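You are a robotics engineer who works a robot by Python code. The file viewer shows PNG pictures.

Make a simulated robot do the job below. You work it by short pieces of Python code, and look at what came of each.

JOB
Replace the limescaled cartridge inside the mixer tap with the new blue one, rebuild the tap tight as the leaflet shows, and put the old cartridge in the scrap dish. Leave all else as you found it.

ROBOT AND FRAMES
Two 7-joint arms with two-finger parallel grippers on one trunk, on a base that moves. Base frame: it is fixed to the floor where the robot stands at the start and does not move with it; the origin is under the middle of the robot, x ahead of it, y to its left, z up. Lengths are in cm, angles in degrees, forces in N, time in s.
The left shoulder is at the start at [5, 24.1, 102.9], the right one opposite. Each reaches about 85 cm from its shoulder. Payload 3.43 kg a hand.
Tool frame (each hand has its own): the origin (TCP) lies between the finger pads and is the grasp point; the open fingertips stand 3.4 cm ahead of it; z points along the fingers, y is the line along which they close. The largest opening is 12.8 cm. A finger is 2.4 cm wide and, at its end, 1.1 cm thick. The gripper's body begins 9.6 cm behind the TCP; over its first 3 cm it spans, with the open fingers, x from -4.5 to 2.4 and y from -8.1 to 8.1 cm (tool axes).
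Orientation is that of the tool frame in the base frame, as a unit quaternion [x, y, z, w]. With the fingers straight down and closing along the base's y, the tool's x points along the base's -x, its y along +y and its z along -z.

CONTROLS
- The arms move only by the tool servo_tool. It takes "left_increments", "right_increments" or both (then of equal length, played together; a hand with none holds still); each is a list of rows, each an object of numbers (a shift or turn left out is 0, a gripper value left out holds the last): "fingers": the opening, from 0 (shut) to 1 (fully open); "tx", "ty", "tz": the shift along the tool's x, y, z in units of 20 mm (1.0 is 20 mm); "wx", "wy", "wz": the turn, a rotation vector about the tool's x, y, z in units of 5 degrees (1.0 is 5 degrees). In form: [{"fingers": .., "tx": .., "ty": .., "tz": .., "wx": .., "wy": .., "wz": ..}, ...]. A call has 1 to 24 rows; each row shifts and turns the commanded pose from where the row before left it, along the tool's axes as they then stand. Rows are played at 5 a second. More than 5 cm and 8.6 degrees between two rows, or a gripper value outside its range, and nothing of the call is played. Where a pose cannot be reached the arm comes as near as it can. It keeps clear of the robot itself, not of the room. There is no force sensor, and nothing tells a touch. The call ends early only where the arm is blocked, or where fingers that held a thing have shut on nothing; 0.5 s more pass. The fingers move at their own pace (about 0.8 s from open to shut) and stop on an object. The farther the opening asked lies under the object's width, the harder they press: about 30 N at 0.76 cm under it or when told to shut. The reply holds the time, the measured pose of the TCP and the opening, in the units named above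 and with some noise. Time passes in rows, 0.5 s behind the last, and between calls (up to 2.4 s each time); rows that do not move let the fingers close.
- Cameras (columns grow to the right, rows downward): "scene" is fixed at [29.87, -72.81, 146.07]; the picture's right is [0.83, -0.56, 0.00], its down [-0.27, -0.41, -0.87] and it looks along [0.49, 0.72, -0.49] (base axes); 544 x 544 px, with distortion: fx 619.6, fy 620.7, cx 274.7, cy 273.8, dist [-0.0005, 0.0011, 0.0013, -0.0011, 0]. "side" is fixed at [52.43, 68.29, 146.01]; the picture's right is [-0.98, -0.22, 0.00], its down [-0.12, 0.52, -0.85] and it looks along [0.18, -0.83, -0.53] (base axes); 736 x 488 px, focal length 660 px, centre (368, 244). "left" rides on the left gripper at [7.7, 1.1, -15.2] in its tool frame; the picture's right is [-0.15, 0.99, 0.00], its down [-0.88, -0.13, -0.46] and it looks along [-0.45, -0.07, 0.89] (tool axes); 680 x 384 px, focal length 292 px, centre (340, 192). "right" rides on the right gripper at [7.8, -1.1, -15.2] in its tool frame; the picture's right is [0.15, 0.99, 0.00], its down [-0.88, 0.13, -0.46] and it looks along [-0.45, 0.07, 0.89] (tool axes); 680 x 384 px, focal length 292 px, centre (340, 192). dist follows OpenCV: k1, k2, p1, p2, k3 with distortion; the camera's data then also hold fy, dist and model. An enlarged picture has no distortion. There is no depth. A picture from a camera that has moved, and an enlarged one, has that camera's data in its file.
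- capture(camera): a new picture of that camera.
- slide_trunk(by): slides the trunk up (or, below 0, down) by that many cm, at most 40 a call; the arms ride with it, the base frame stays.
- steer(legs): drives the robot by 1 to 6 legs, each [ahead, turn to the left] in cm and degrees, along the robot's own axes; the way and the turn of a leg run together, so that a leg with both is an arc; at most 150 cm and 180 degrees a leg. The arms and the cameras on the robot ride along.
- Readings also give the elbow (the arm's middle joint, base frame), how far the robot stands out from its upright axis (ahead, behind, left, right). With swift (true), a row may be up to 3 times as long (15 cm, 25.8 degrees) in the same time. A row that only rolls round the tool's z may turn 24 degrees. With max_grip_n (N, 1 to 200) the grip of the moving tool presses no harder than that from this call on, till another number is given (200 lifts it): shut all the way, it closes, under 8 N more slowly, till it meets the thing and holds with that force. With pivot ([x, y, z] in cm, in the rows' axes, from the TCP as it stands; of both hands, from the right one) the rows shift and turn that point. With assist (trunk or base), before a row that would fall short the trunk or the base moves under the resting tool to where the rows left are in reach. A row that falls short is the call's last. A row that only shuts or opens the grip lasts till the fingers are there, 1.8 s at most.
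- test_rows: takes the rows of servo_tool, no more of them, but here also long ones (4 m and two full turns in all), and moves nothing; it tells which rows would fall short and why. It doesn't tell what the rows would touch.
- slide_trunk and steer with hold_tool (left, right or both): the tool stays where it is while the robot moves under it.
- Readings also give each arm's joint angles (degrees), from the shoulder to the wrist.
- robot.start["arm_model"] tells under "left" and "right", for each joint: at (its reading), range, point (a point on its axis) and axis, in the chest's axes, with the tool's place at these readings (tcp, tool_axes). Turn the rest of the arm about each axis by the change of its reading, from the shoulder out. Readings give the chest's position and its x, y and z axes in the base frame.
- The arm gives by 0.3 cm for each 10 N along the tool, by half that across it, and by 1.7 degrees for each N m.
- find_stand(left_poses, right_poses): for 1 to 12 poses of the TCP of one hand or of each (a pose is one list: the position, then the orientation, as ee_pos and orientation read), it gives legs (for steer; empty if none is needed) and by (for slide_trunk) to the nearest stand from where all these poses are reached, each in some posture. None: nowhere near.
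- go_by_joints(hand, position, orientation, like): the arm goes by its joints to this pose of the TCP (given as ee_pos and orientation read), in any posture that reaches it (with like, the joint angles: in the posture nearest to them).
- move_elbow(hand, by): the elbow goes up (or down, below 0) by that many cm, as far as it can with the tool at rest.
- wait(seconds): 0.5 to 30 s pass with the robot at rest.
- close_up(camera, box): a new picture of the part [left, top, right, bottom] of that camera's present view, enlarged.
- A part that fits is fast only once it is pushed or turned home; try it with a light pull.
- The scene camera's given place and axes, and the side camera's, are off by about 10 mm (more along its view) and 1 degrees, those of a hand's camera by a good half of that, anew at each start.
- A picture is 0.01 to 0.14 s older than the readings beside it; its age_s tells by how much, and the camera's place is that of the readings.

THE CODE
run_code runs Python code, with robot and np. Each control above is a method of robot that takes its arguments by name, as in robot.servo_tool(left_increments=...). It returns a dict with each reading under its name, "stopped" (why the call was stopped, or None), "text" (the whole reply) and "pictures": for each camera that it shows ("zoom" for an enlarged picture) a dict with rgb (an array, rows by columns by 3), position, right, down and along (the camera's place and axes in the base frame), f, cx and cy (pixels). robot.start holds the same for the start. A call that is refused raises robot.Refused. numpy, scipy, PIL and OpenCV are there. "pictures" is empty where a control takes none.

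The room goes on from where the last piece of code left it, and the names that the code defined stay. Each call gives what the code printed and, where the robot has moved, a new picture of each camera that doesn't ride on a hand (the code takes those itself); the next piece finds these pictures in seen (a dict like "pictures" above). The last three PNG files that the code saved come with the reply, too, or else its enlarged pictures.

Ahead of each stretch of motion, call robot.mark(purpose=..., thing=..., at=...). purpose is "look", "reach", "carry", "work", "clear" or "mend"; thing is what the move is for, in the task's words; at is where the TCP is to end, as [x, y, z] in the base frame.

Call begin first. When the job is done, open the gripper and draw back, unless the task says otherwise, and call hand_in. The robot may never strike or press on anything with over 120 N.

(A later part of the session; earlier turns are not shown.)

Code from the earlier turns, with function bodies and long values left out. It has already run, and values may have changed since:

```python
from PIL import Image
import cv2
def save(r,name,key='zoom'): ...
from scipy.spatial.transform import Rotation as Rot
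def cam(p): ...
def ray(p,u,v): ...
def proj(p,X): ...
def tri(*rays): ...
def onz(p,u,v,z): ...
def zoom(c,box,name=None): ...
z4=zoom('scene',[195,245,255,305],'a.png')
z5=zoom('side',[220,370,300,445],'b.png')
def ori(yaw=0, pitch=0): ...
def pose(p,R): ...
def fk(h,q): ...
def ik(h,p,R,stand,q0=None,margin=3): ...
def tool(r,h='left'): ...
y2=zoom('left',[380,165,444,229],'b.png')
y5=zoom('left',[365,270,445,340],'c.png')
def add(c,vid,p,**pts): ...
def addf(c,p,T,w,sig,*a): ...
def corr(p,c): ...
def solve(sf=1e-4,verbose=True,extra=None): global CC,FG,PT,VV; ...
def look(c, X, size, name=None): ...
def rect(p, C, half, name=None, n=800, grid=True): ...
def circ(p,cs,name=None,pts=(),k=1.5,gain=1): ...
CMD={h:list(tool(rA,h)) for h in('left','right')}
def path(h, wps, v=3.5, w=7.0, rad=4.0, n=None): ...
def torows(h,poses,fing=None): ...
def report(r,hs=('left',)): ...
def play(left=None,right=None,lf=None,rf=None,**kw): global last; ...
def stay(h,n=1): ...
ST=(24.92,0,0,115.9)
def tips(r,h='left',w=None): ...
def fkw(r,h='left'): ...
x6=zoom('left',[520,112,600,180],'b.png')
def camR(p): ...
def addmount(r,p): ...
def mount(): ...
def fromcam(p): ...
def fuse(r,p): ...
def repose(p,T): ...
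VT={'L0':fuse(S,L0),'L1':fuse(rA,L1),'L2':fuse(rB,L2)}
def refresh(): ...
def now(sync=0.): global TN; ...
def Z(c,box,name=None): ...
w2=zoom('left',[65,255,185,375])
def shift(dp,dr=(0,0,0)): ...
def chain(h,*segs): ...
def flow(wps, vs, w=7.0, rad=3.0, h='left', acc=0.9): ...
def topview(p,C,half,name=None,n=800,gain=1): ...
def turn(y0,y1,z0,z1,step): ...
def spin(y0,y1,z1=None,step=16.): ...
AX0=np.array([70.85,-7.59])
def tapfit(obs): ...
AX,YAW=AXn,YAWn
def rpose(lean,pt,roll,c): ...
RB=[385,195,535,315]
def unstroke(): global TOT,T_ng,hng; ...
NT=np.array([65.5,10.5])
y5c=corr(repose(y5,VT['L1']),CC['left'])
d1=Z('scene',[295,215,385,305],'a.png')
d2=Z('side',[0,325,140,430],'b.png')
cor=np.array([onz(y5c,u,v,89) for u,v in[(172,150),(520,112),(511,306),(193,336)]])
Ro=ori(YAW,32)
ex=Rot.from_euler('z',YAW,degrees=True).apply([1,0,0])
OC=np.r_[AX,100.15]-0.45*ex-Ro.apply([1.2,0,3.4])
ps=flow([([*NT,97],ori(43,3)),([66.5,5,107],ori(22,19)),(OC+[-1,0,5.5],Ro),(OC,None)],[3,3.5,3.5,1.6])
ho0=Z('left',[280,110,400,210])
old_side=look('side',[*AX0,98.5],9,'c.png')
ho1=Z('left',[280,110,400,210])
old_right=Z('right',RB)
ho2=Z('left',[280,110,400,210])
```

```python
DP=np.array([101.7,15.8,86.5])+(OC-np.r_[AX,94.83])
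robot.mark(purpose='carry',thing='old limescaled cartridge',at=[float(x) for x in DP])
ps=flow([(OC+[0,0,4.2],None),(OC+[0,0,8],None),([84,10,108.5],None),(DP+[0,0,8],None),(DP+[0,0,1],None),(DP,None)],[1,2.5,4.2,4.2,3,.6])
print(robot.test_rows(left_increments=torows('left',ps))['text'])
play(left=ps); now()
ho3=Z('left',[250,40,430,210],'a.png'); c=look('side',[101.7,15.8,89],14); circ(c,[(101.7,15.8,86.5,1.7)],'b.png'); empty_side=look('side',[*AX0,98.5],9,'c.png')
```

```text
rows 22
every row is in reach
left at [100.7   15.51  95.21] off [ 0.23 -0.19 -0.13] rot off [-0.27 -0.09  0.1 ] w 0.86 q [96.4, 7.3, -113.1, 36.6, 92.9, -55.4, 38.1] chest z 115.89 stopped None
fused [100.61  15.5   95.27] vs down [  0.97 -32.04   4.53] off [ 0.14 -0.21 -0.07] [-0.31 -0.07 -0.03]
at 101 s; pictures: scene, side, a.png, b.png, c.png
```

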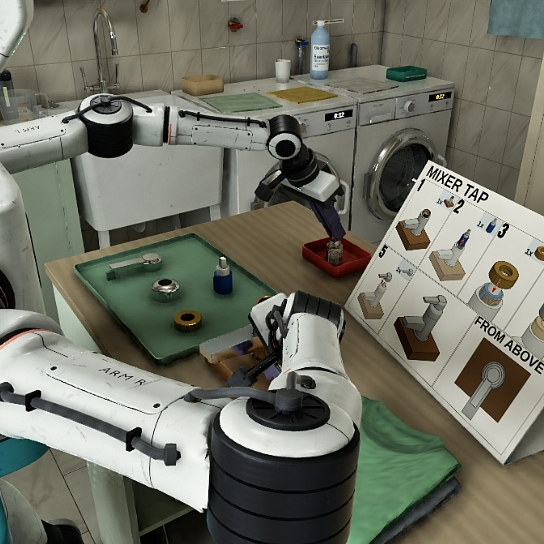

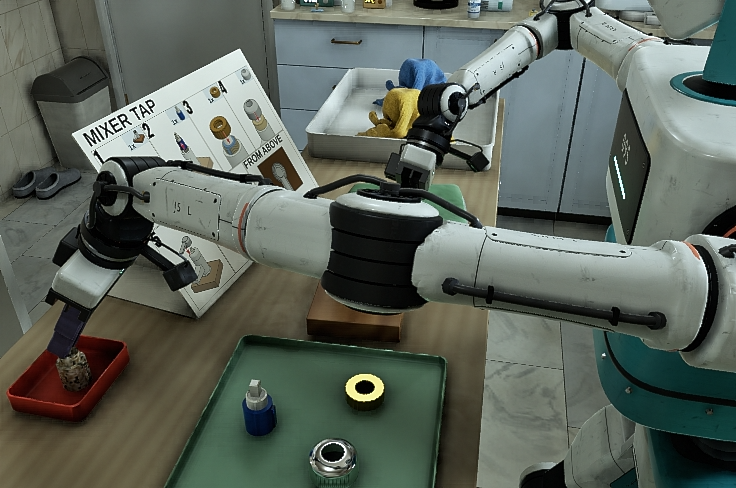

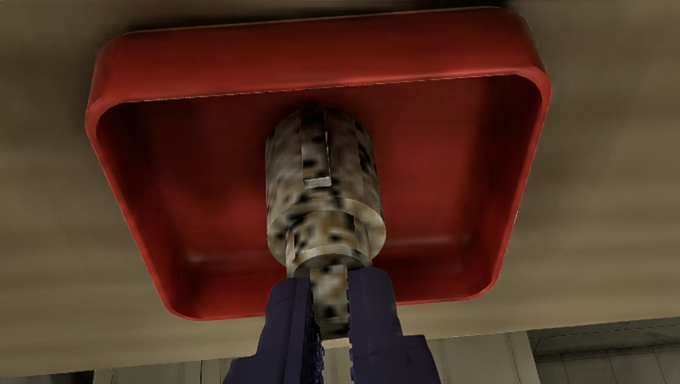

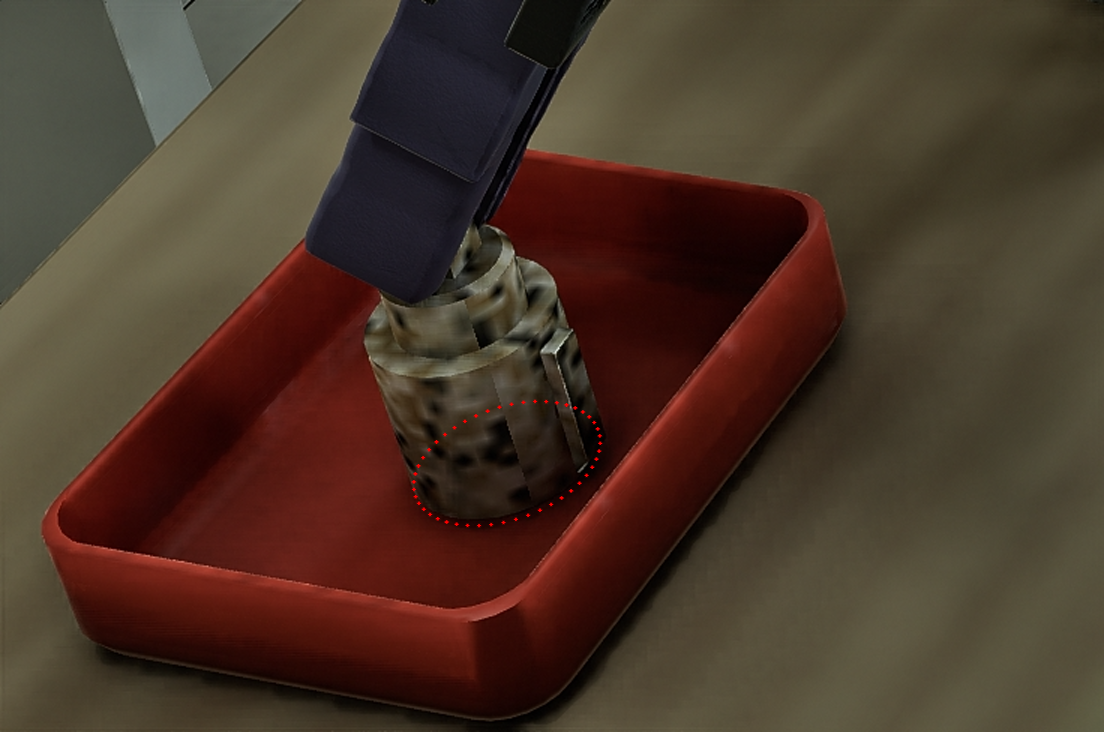

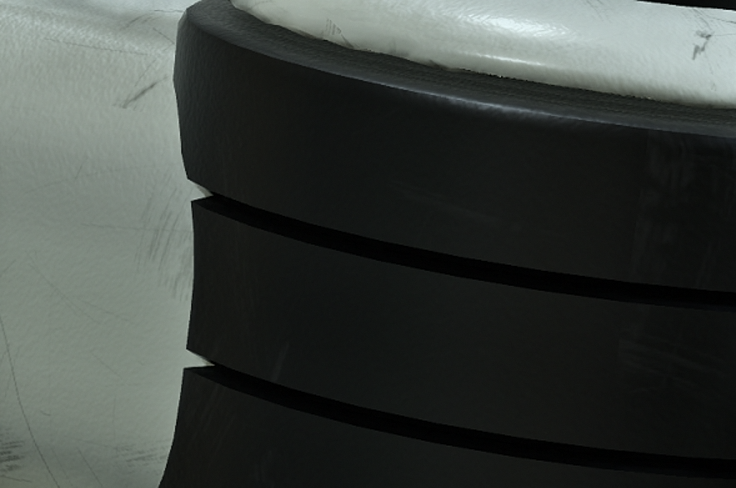

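```python
x6c=corr(repose(x6,VT['L2']),CC['left']); y2c=corr(repose(y2,VT['L1']),CC['left']); z5c=corr(z5,CC['side']); w2c=corr(repose(w2,VT['L3']),CC['left']); z4c=corr(z4,CC['scene'])
q=[onz(x6c,u,v,93.15) for u,v in[(428,243),(485,236),(473,287),(418,293)]]
print(q,[np.degrees(np.arctan2(*(q[(i+1)%4]-q[i])[1::-1])) for i in range(4)])
ra=tri(ray(x6c,324,115),ray(y2c,333,137),ray(z5c,467,230),ray(w2c,426/1.5,179/1.5),ray(z4c,180,303)); rb=tri(ray(x6c,359,109),ray(y2c,361,133),ray(z5c,456,258),ray(w2c,473/1.5,175/1.5),ray(z4c,163,291))
print(ra,rb); m=(ra[0]+rb[0])/2; print(np.degrees(np.arctan2(*(PT['stem']-m)[1::-1])),np.linalg.norm((PT['stem']-m)[:2]))
Z('right',RB,'a.png');
```

```text
[array([76.08, 17.08, 93.15]), array([76.06, 18.11, 93.15]), array([77.08, 18.16, 93.15]), array([77.09, 17.15, 93.15])] [np.float64(91.28725274639244), np.float64(2.939200272070505), np.float64(-89.52395521615014), np.float64(-176.03083648057392)]
(array([74.67, 17.19, 89.67]), [0.05601914681832285, 0.025943326346940288, 0.029352273254762244, 0.02091719887091063, 0.05722658248621124]) (array([74.64, 17.89, 89.66]), [0.07639629691755667, 0.02768695364747408, 0.04158993427312665, 0.03527073107708145, 0.042049738782269995])
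0.5951560775255971 2.022833676670871
at 101 s; pictures: a.png
```

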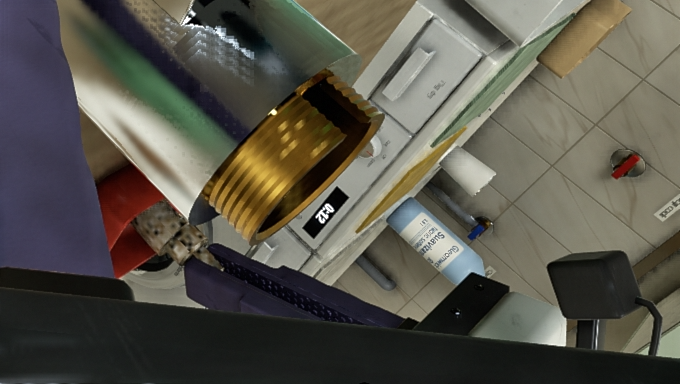

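```python
robot.mark(purpose='clear',thing='old limescaled cartridge',at=[float(x) for x in DP+[-2,0,5]])
play(left=stay('left'),lf={0:3.2})
NC=np.array([76.66,17.58])
robot.mark(purpose='reach',thing='new blue cartridge',at=[*NC,95.1])
ps=flow([(DP+[-2.5,0,6],ori(YAW,29)),([*NC,101.5],ori(1.8)),([*NC,95.1],None)],[2.5,4,1.8])
play(left=ps); now()
hk0=Z('left',[280,110,400,210]); circ(hk0,[(*NC,90.05,1.72),(*NC,91.35,1.2)],'a.png',[[*NC,93.27]]); c=look('side',[*NC,91],10,'b.png'); c=look('scene',[*NC,91],10,'c.png')
```

```text
left at [100.68  15.51  95.24] off [ 0.21 -0.19 -0.1 ] rot off [-0.35 -0.09 -0.04] w 3.19 q [96.5, 7.5, -113.2, 37.0, 92.7, -55.3, 38.4] chest z 115.89 stopped None
rows 15
left at [76.83 17.54 94.92] off [ 0.17 -0.04 -0.18] rot off [-0.11 -0.12 -0.08] w 3.19 q [110.1, 30.6, -115.7, 85.4, 108.9, -76.9, 50.3] chest z 115.87 stopped None
fused [76.78 17.55 94.89] vs down [-0.08 -0.11  1.7 ] off [ 0.12 -0.03 -0.21] [-0.08 -0.11 -0.1 ]
at 105 s; pictures: scene, side, a.png, b.png, c.png
```

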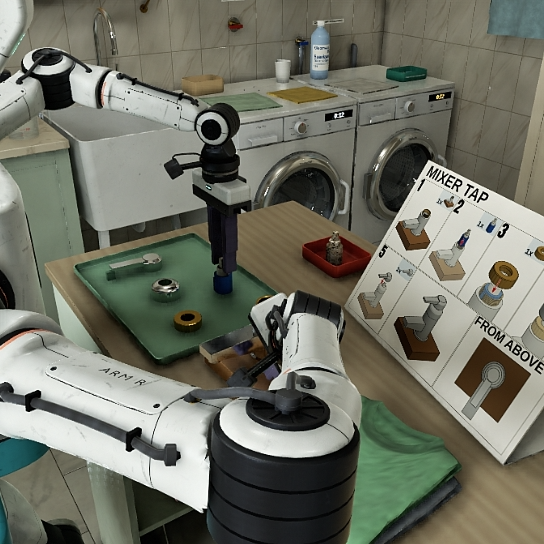

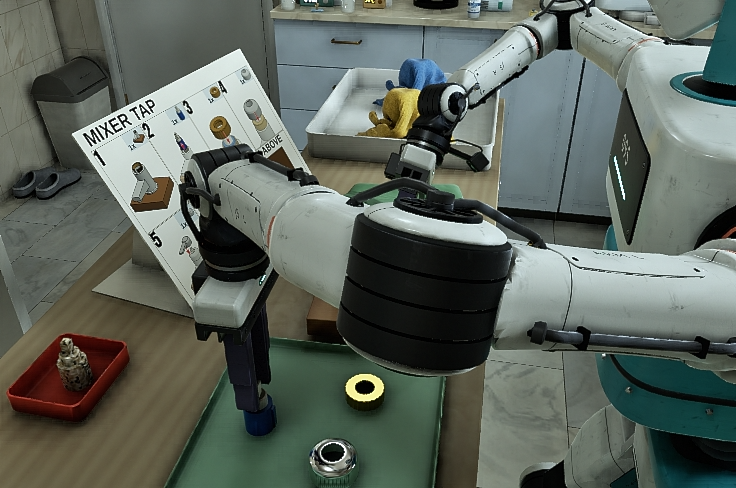

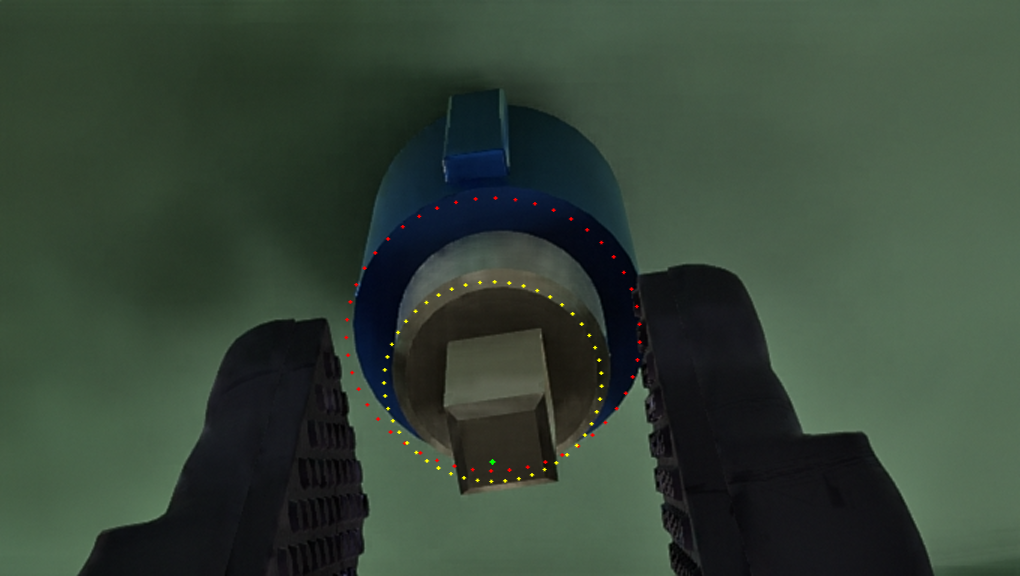

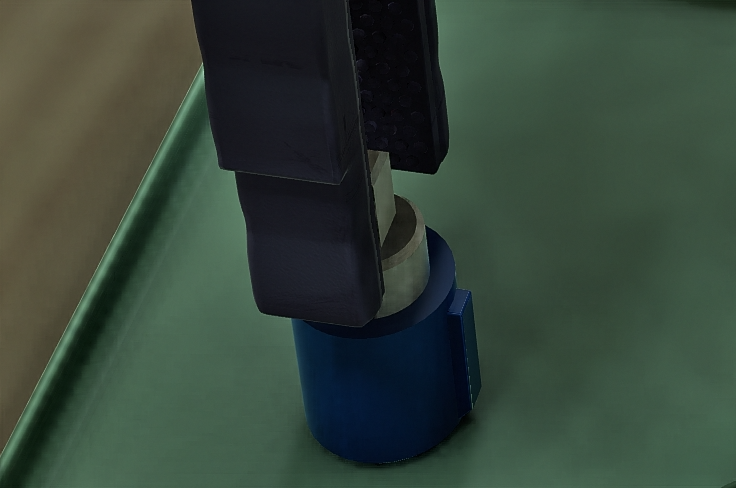

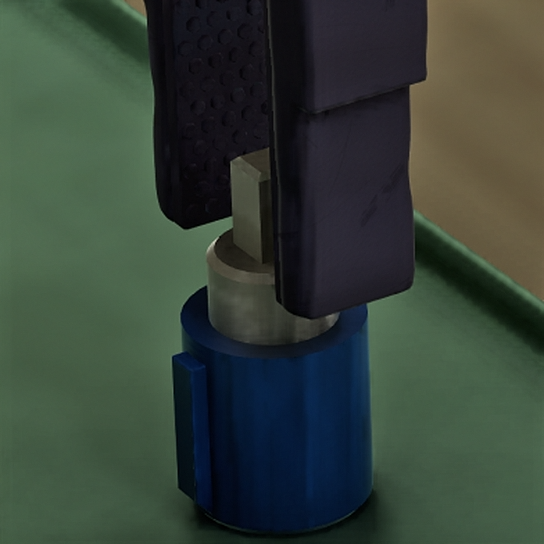

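```python
shift([0.1,-0.03,-0.15])
NC=np.array([76.6,17.62])
play(left=[(np.r_[NC,95.15],ori(1.8))]*4,lf={3:0}); T_new=now(); hk1=Z('left',[280,110,400,210])
robot.mark(purpose='carry',thing='new blue cartridge',at=[*AX,107.6])
ps=flow([([*NC,102],None),([74.5,8,110.5],ori(3)),([*AX,111.5],ori(YAW)),([*AX,107.6],None)],[3,4,3.5,1.3])
play(left=ps); now(); hk2=Z('left',[280,110,400,210])
Image.fromarray(np.vstack([hk1['rgb'],hk2['rgb']])).save('a.png'); rk=Z('right',RB,'b.png'); sk=look('side',[*AX0,100],10,'c.png')
```

```text
left at [76.57 17.58 95.14] off [-0.03 -0.04 -0.01] rot off [-0.11 -0.23 -0.08] w 0.88 q [110.5, 31.0, -115.6, 86.0, 108.9, -77.1, 50.5] chest z 115.87 stopped None
fused [76.59 17.61 95.16] vs down [-0.1 -0.2  1.7] off [-0.01 -0.01  0.01] [-0.1 -0.2 -0.1]
rows 16
left at [ 71.    -7.34 107.7 ] off [-0.12  0.15  0.1 ] rot off [-0.34 -0.13 -0.24] w 0.88 q [119.2, -5.8, -104.1, 62.9, 123.5, -89.1, 69.1] chest z 115.88 stopped None
fused [ 71.11  -7.44 107.65] vs down [-0.3  -0.16  4.34] off [-0.01  0.05  0.05] [-0.29 -0.17 -0.26]
at 110 s; pictures: scene, side, a.png, b.png, c.png
```

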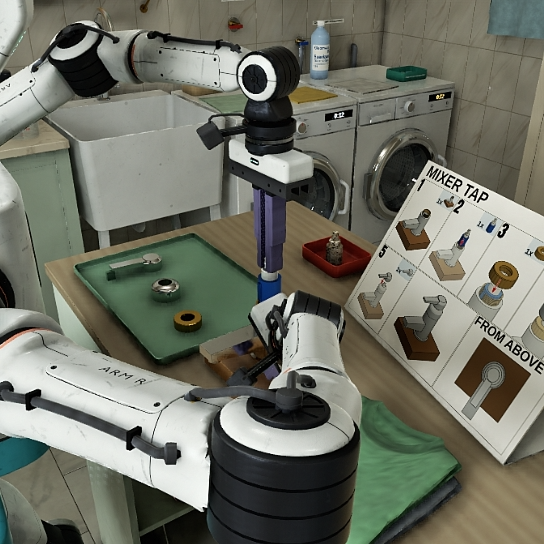

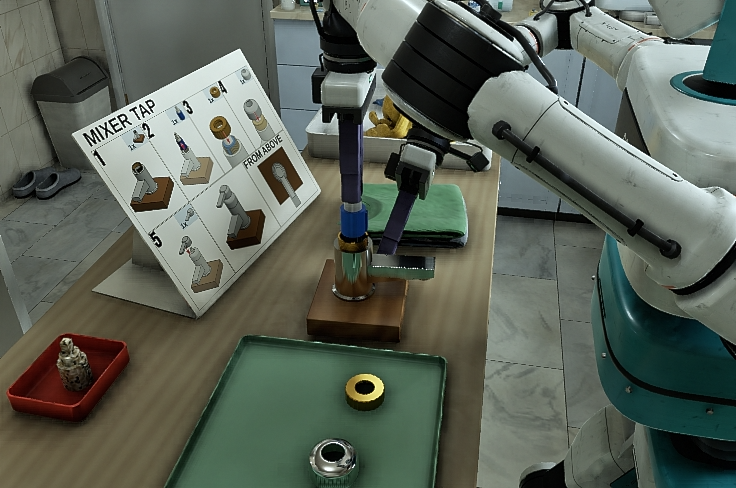

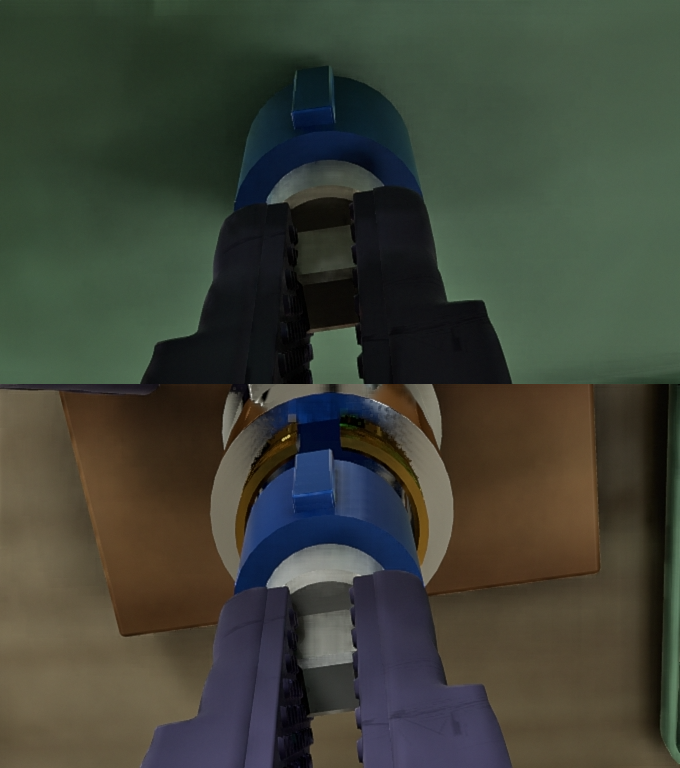

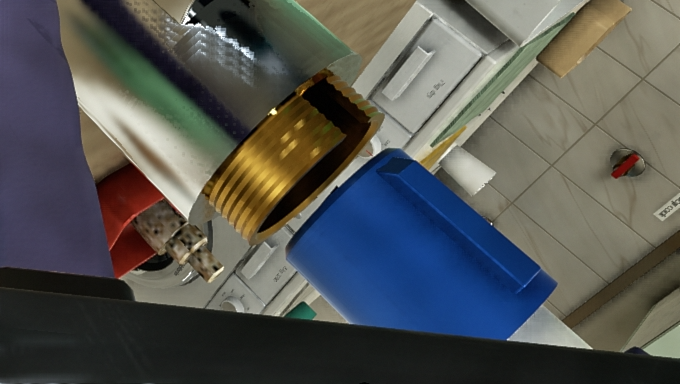

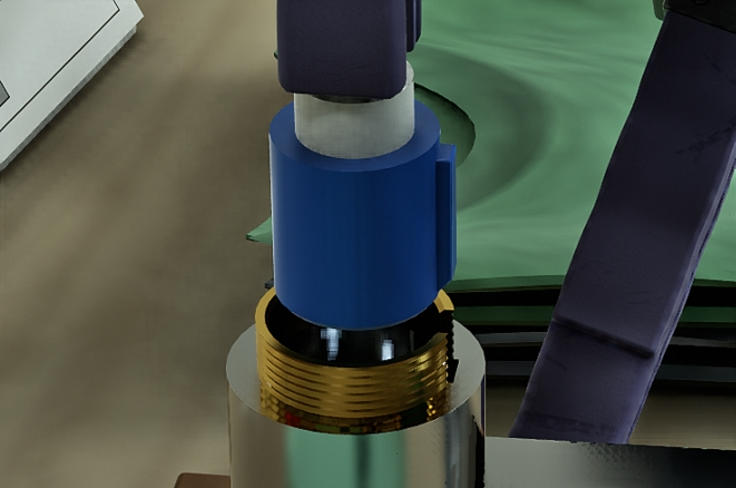

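```python
def views(ps,z,rs,half=4,name='a.png',n=600):
    ims=[]
    for p in ps:
        im=rect(p,[*AX,z],half,n=n)
        for r in rs:
            for s in(1,-1):
                x=int(round((half+s*r)/2/half*(n-1))); im[::4,x]=(255,0,0)
        ims.append(im)
    Image.fromarray(np.hstack(ims)).save(name)
views([sk,rk],99.5,[1.72,2.68],n=700)
circ(hk2,[(*AX,97.15,2.68),(*AX,98.25,2.02),(*AX,99.0,1.72),(*AX,102.55,1.72)],'b.png',[np.r_[AX,z]+Rot.from_euler('z',YAW,degrees=True).apply([-2.02,s*.35,0]) for s in(1,-1) for z in(98.25,99.6,102.15)],k=2,gain=1.3);
```

```text
at 110 s; pictures: a.png, b.png
```

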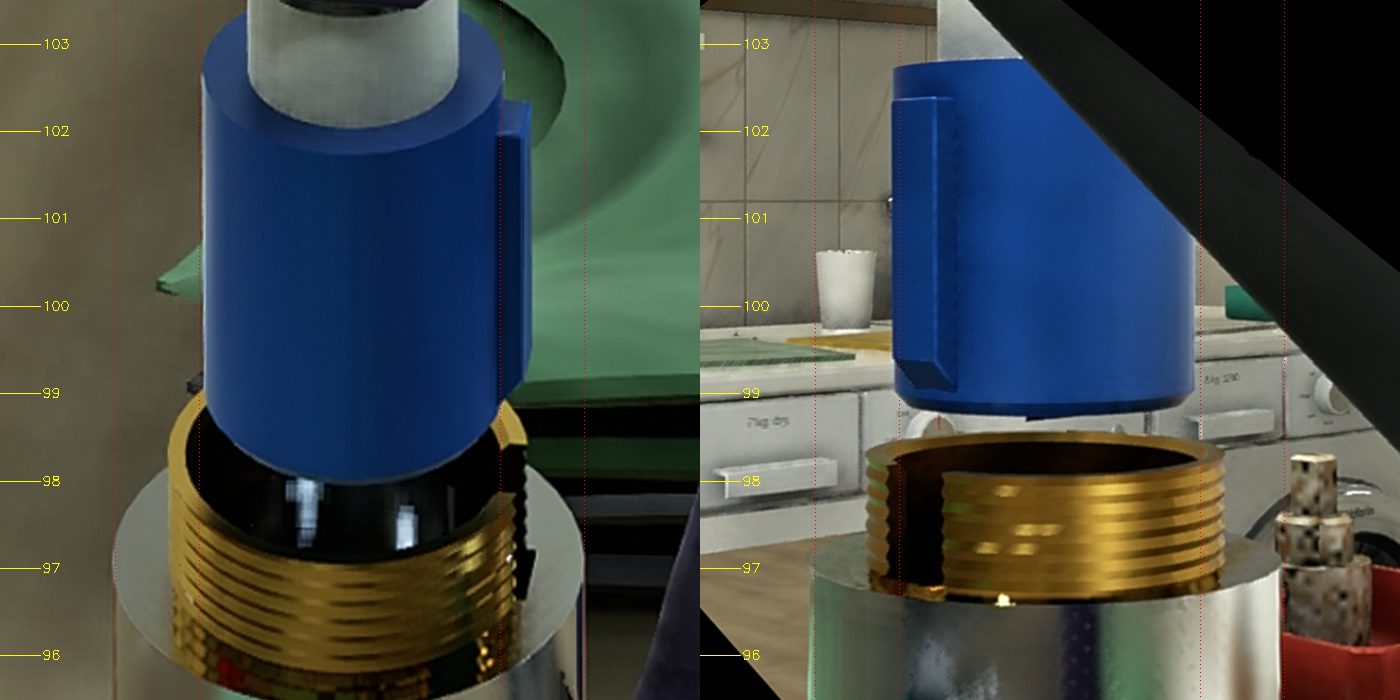

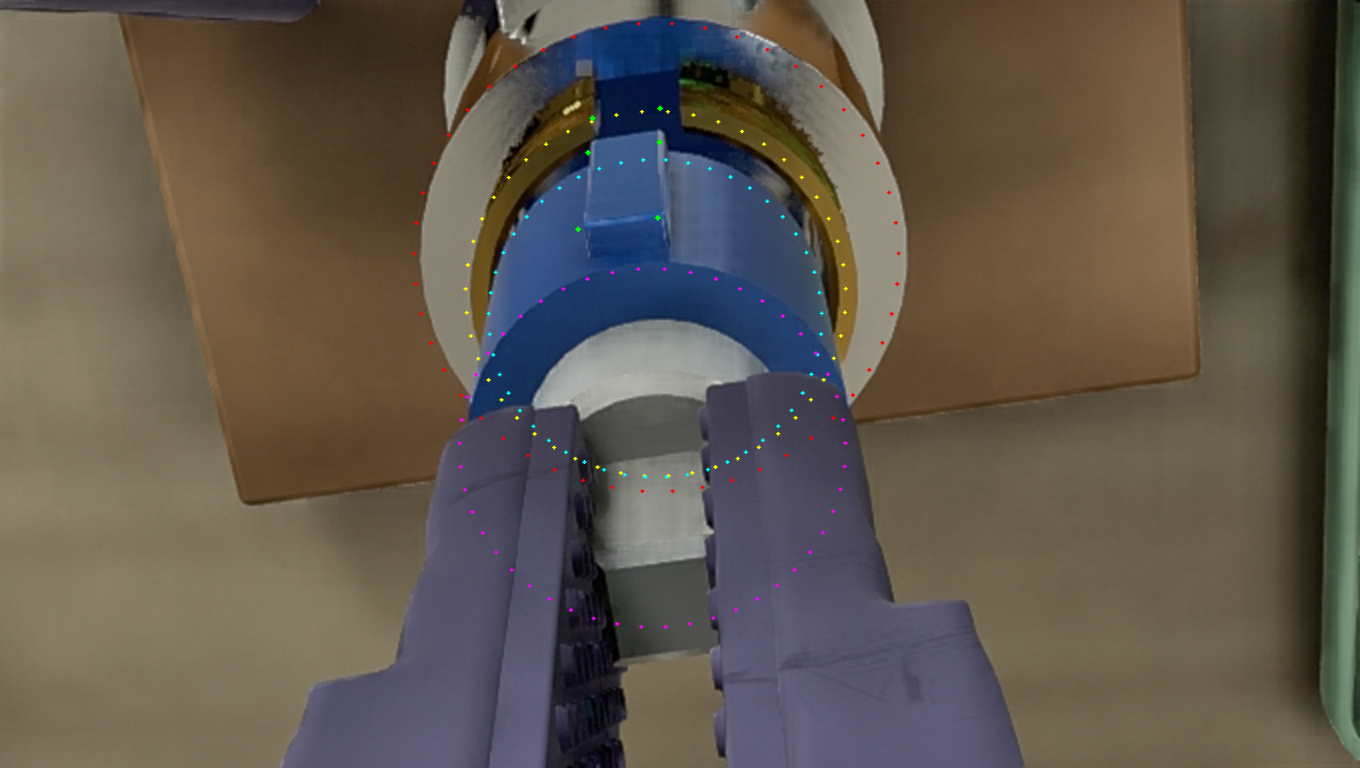

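```python
AXc=AX+[0.04,0.04]
robot.mark(purpose='work',thing='new blue cartridge',at=[*AXc,103.6])
ps=flow([([*AXc,107.2],ori(4.0)),([*AXc,106.2],None),([*AXc,103.5],None)],[.3,.35,.6],rad=.2)
play(left=ps); now(); hk3=Z('left',[280,110,400,210]); rk=Z('right',RB); sk=look('side',[*AX0,98.5],9,'c.png')
Image.fromarray(np.vstack([hk2['rgb'],hk3['rgb']])).save('b.png'); views([old_right,rk],99,[],n=700)
```

```text
rows 10
left at [ 71.18  -7.45 103.68] off [0.02 0.   0.18] rot off [-0.11 -0.23 -0.1 ] w 0.88 q [116.6, -5.4, -107.0, 66.7, 121.9, -84.1, 70.2] chest z 115.87 stopped None
fused [ 71.16  -7.45 103.64] vs down [-0.05 -0.28  3.88] off [-0.   -0.    0.14] [-0.04 -0.29 -0.12]
at 112 s; pictures: scene, side, c.png, b.png, a.png
```

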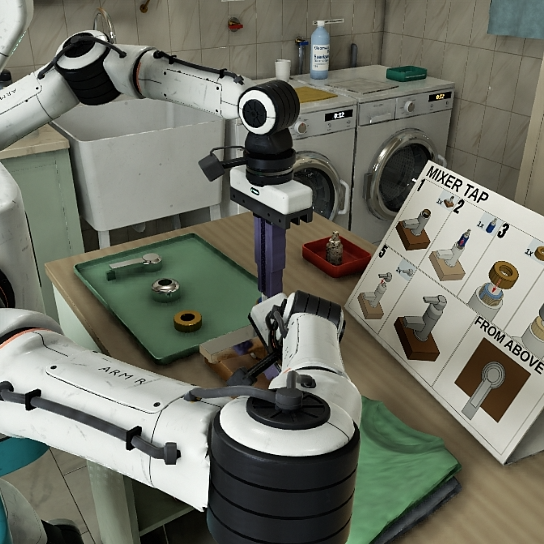

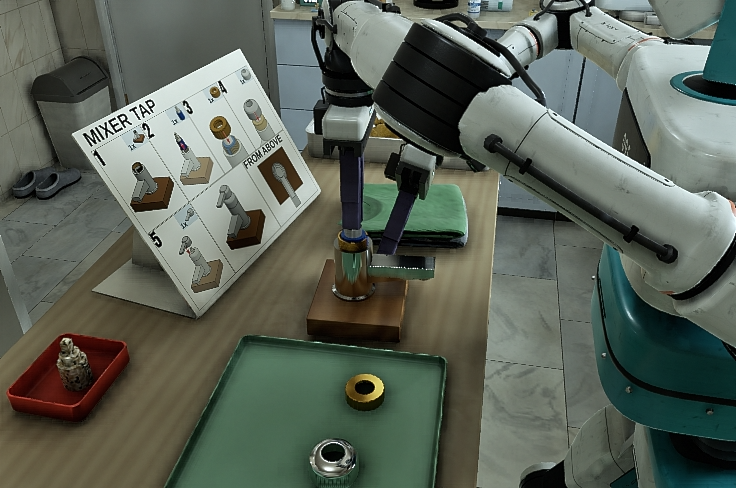

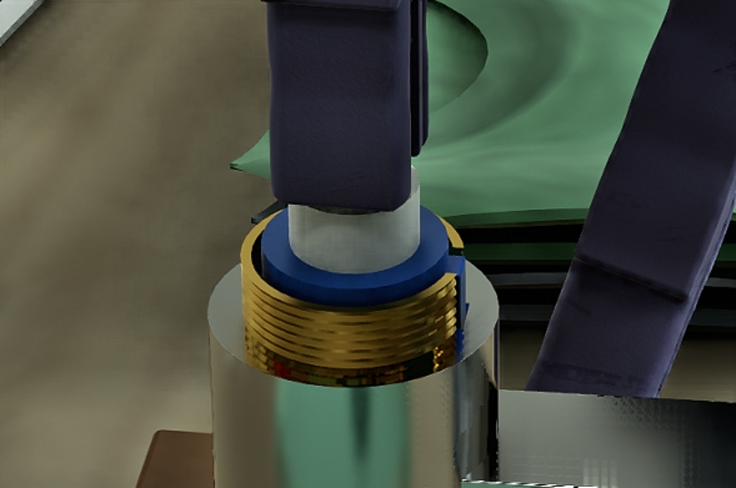

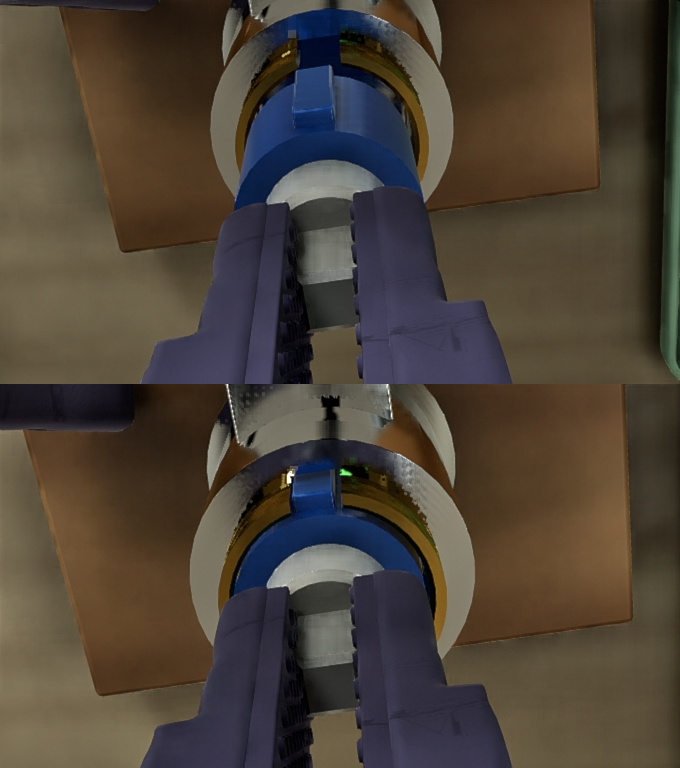

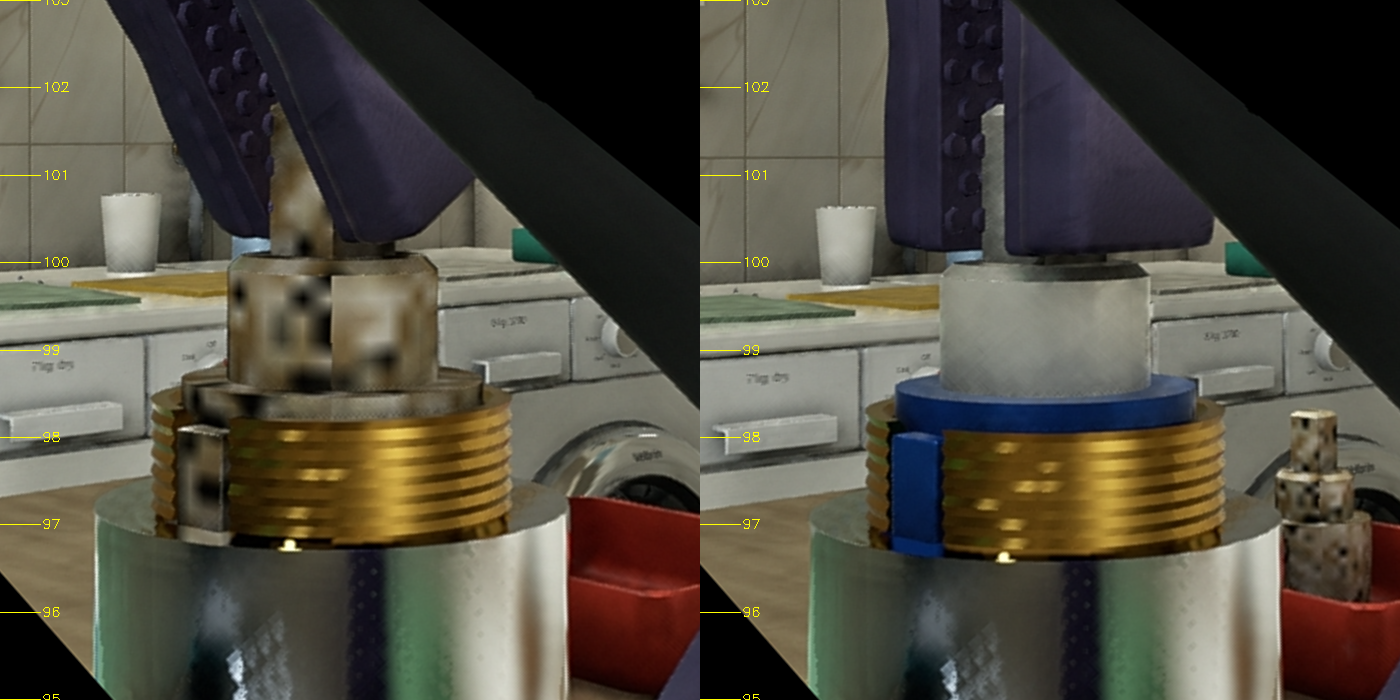

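```python
RREF=cam(old_right)
def RV():
    p=zoom('right',RB); q=dict(RREF); q['rgb']=p['rgb']; return q
def same(p):
    q=dict(RREF); q['rgb']=p['rgb']; return q
play(left=flow([([*AXc,102.9],None)],[.25])); now(); rk2=RV(); sk2=look('side',[*AX0,98.5],9)
views([old_right,same(rk),rk2],98.7,[],half=2.8,n=600)
Image.fromarray(np.hstack([cv2.resize(p['rgb'][180:420,200:510],None,fx=2,fy=2,interpolation=cv2.INTER_CUBIC) for p in(old_side,sk,sk2)])).save('b.png')
```

```text
rows 3
left at [ 71.06  -7.43 103.58] off [-0.1   0.02  0.68] rot off [-0.22 -0.35 -0.1 ] w 0.88 q [116.3, -5.3, -106.9, 66.8, 121.7, -83.9, 70.2] chest z 115.91 stopped None
fused [ 71.12  -7.53 103.54] vs down [-0.21 -0.31  3.86] off [-0.04 -0.08  0.64] [-0.2  -0.32 -0.14]
at 113 s; pictures: scene, side, a.png, b.png
```

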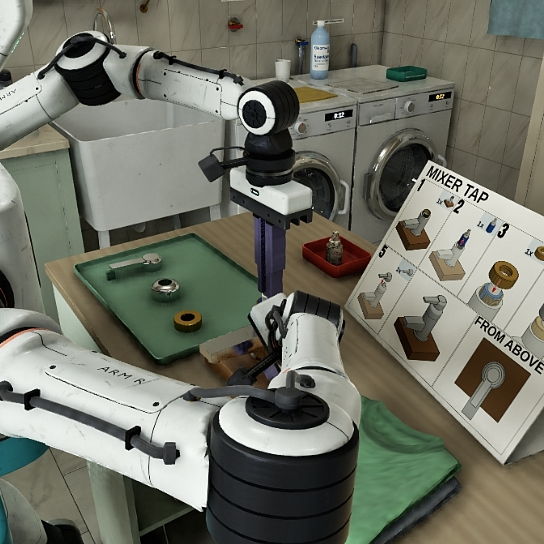

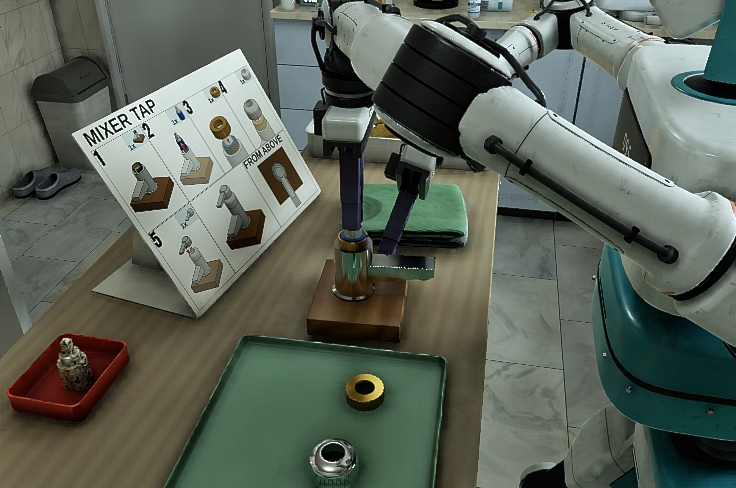

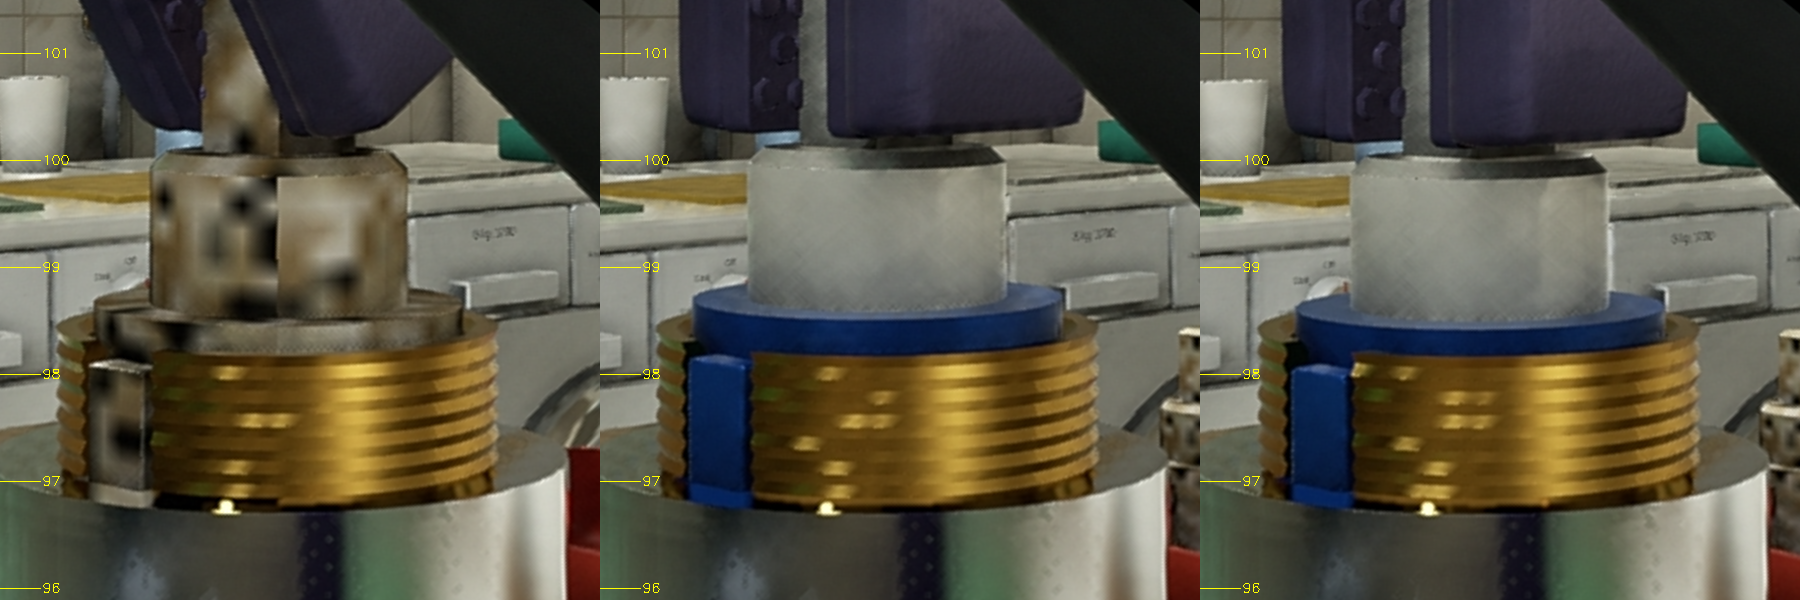

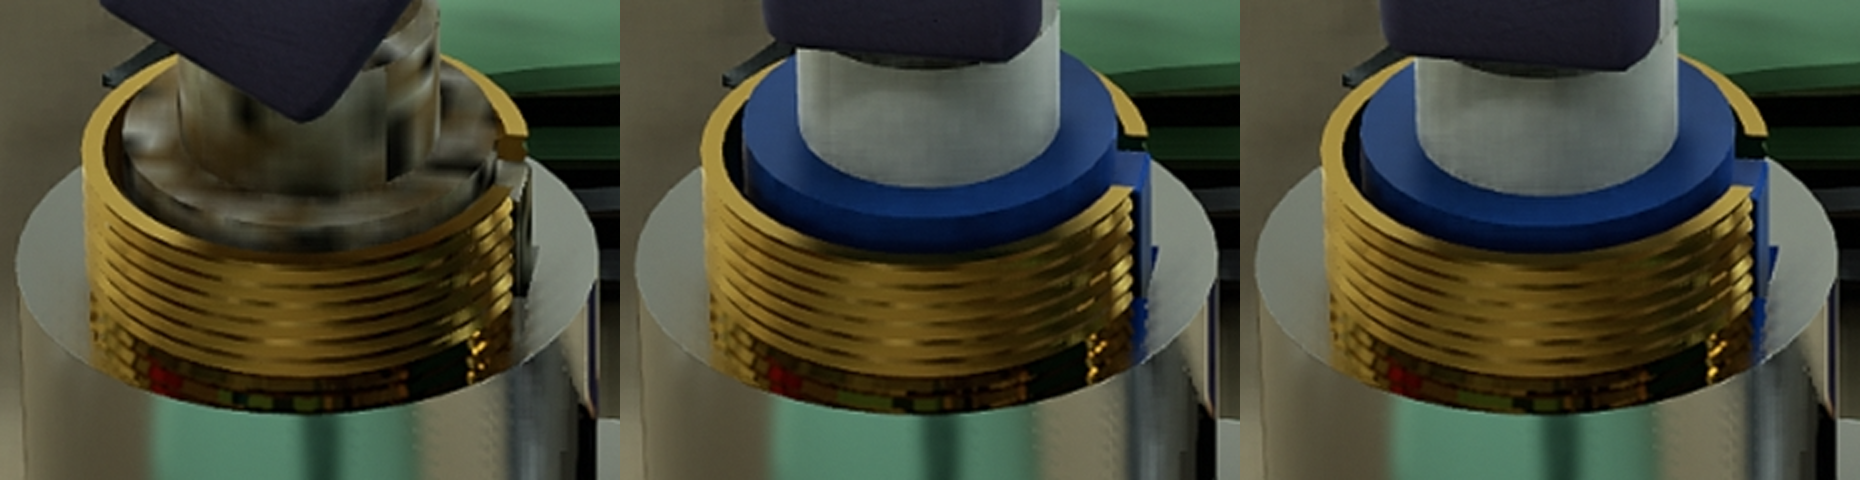

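```python
play(left=flow([([*AXc,103.7],None)],[.3])); now(); rk3=RV()
views([old_right,rk2,rk3],98.7,[],half=2.8,n=600)
```

```text
rows 3
left at [ 70.98  -7.45 103.78] off [-0.18  0.    0.08] rot off [-0.1  -0.35 -0.1 ] w 0.88 q [116.6, -5.3, -106.5, 66.9, 121.7, -84.4, 70.3] chest z 115.86 stopped None
fused [ 71.03  -7.46 103.78] vs down [-0.08 -0.31  3.8 ] off [-0.13 -0.01  0.08] [-0.07 -0.31 -0.2 ]
at 114 s; pictures: scene, side, a.png
```

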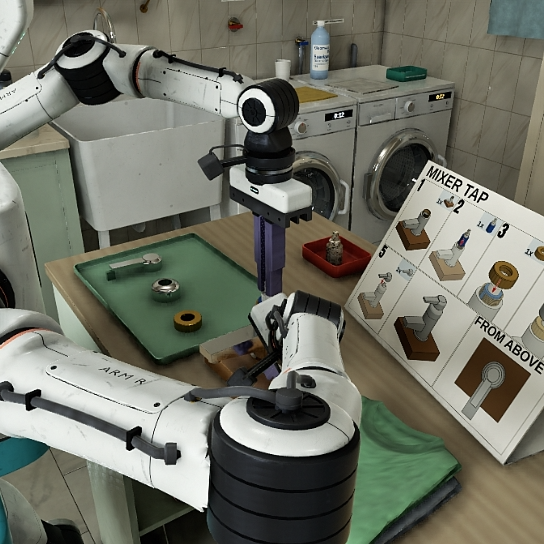

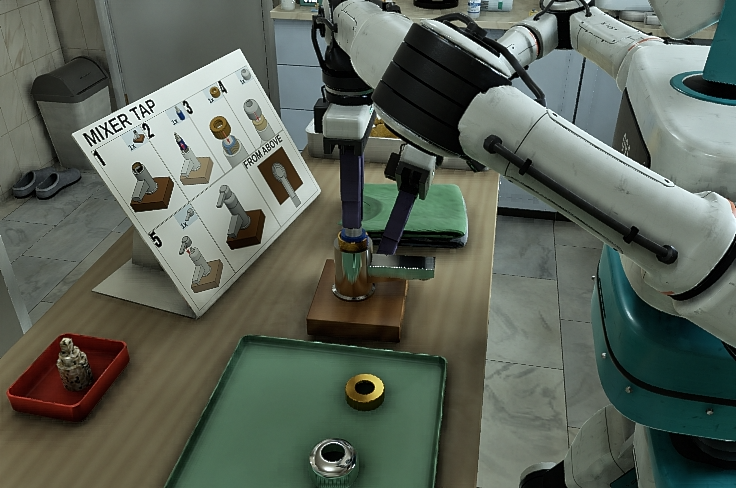

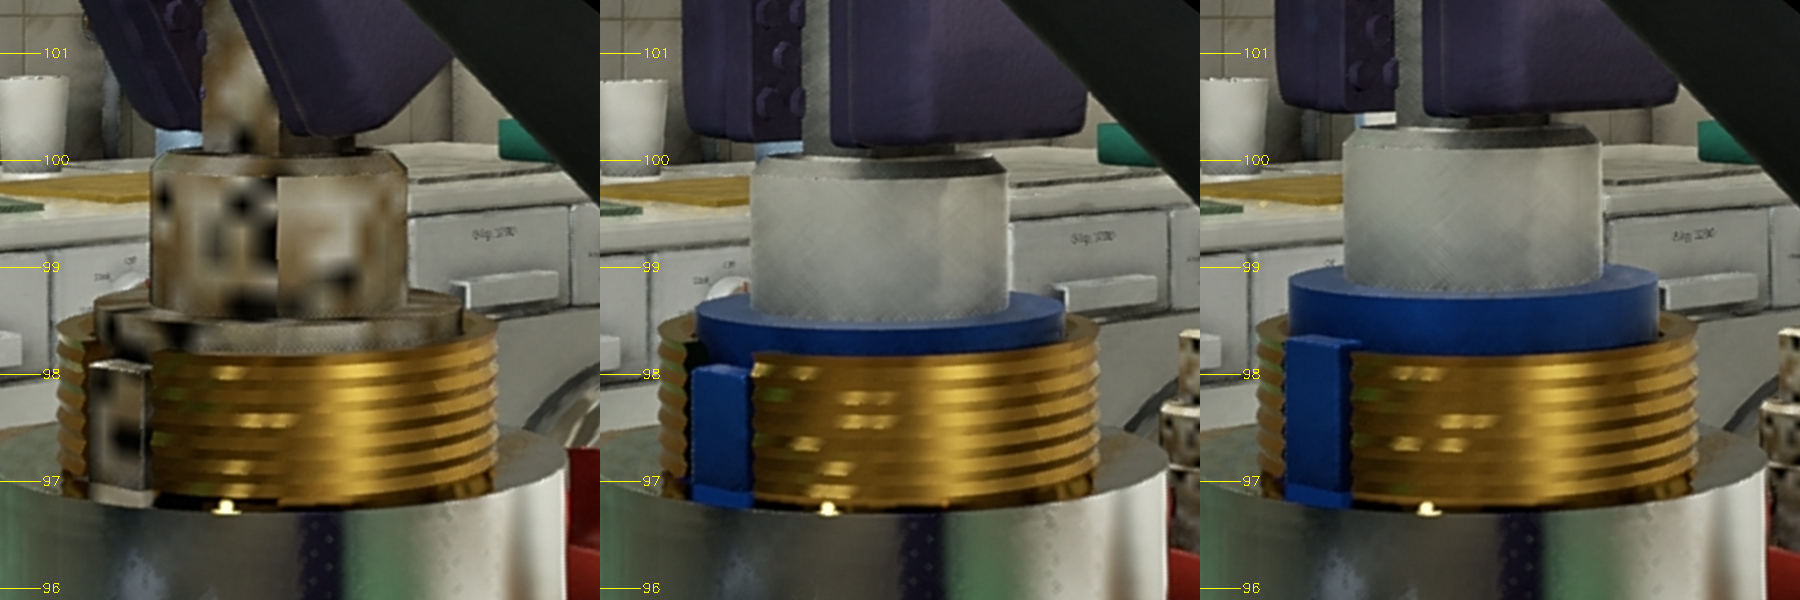

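```python
robot.mark(purpose='work',thing='new blue cartridge',at=[*AXc,103.55])
AXc=AXc+[0.03,0]
ps=flow([([*AXc,107.2],None)],[.9]); keep=CMD['left']; CMD['left']=list(ps[-1])
ps+=flow([([*AXc,106.2],None),([*AXc,103.7],None),([*AXc,102.5],None)],[.4,.7,.3],rad=.2); CMD['left']=keep
play(left=ps+[ps[-1]]); now(); rk2=RV()
play(left=flow([([*AXc,103.5],None)],[.25])); now(); rk3=RV()
views([old_right,rk2,rk3],98.7,[],half=2.8,n=600)
```

```text
rows 5
rows 11
left at [ 71.03  -7.31 103.47] off [-0.16  0.14  0.97] rot off [-0.22 -0.35  0.01] w 0.88 q [116.1, -5.2, -106.5, 66.8, 121.3, -84.1, 70.3] chest z 115.89 stopped None
fused [ 71.04  -7.35 103.54] vs down [-0.27 -0.34  3.88] off [-0.15  0.1   1.04] [-0.25 -0.35 -0.12]
rows 5
left at [ 71.25  -7.41 103.51] off [0.06 0.04 0.01] rot off [-0.22 -0.24 -0.22] w 0.88 q [116.1, -5.1, -106.3, 66.8, 121.2, -84.4, 70.3] chest z 115.78 stopped None
fused [ 71.18  -7.37 103.5 ] vs down [-0.22 -0.23  3.8 ] off [-0.01  0.08  0.  ] [-0.21 -0.24 -0.2 ]
at 119 s; pictures: scene, side, a.png
```

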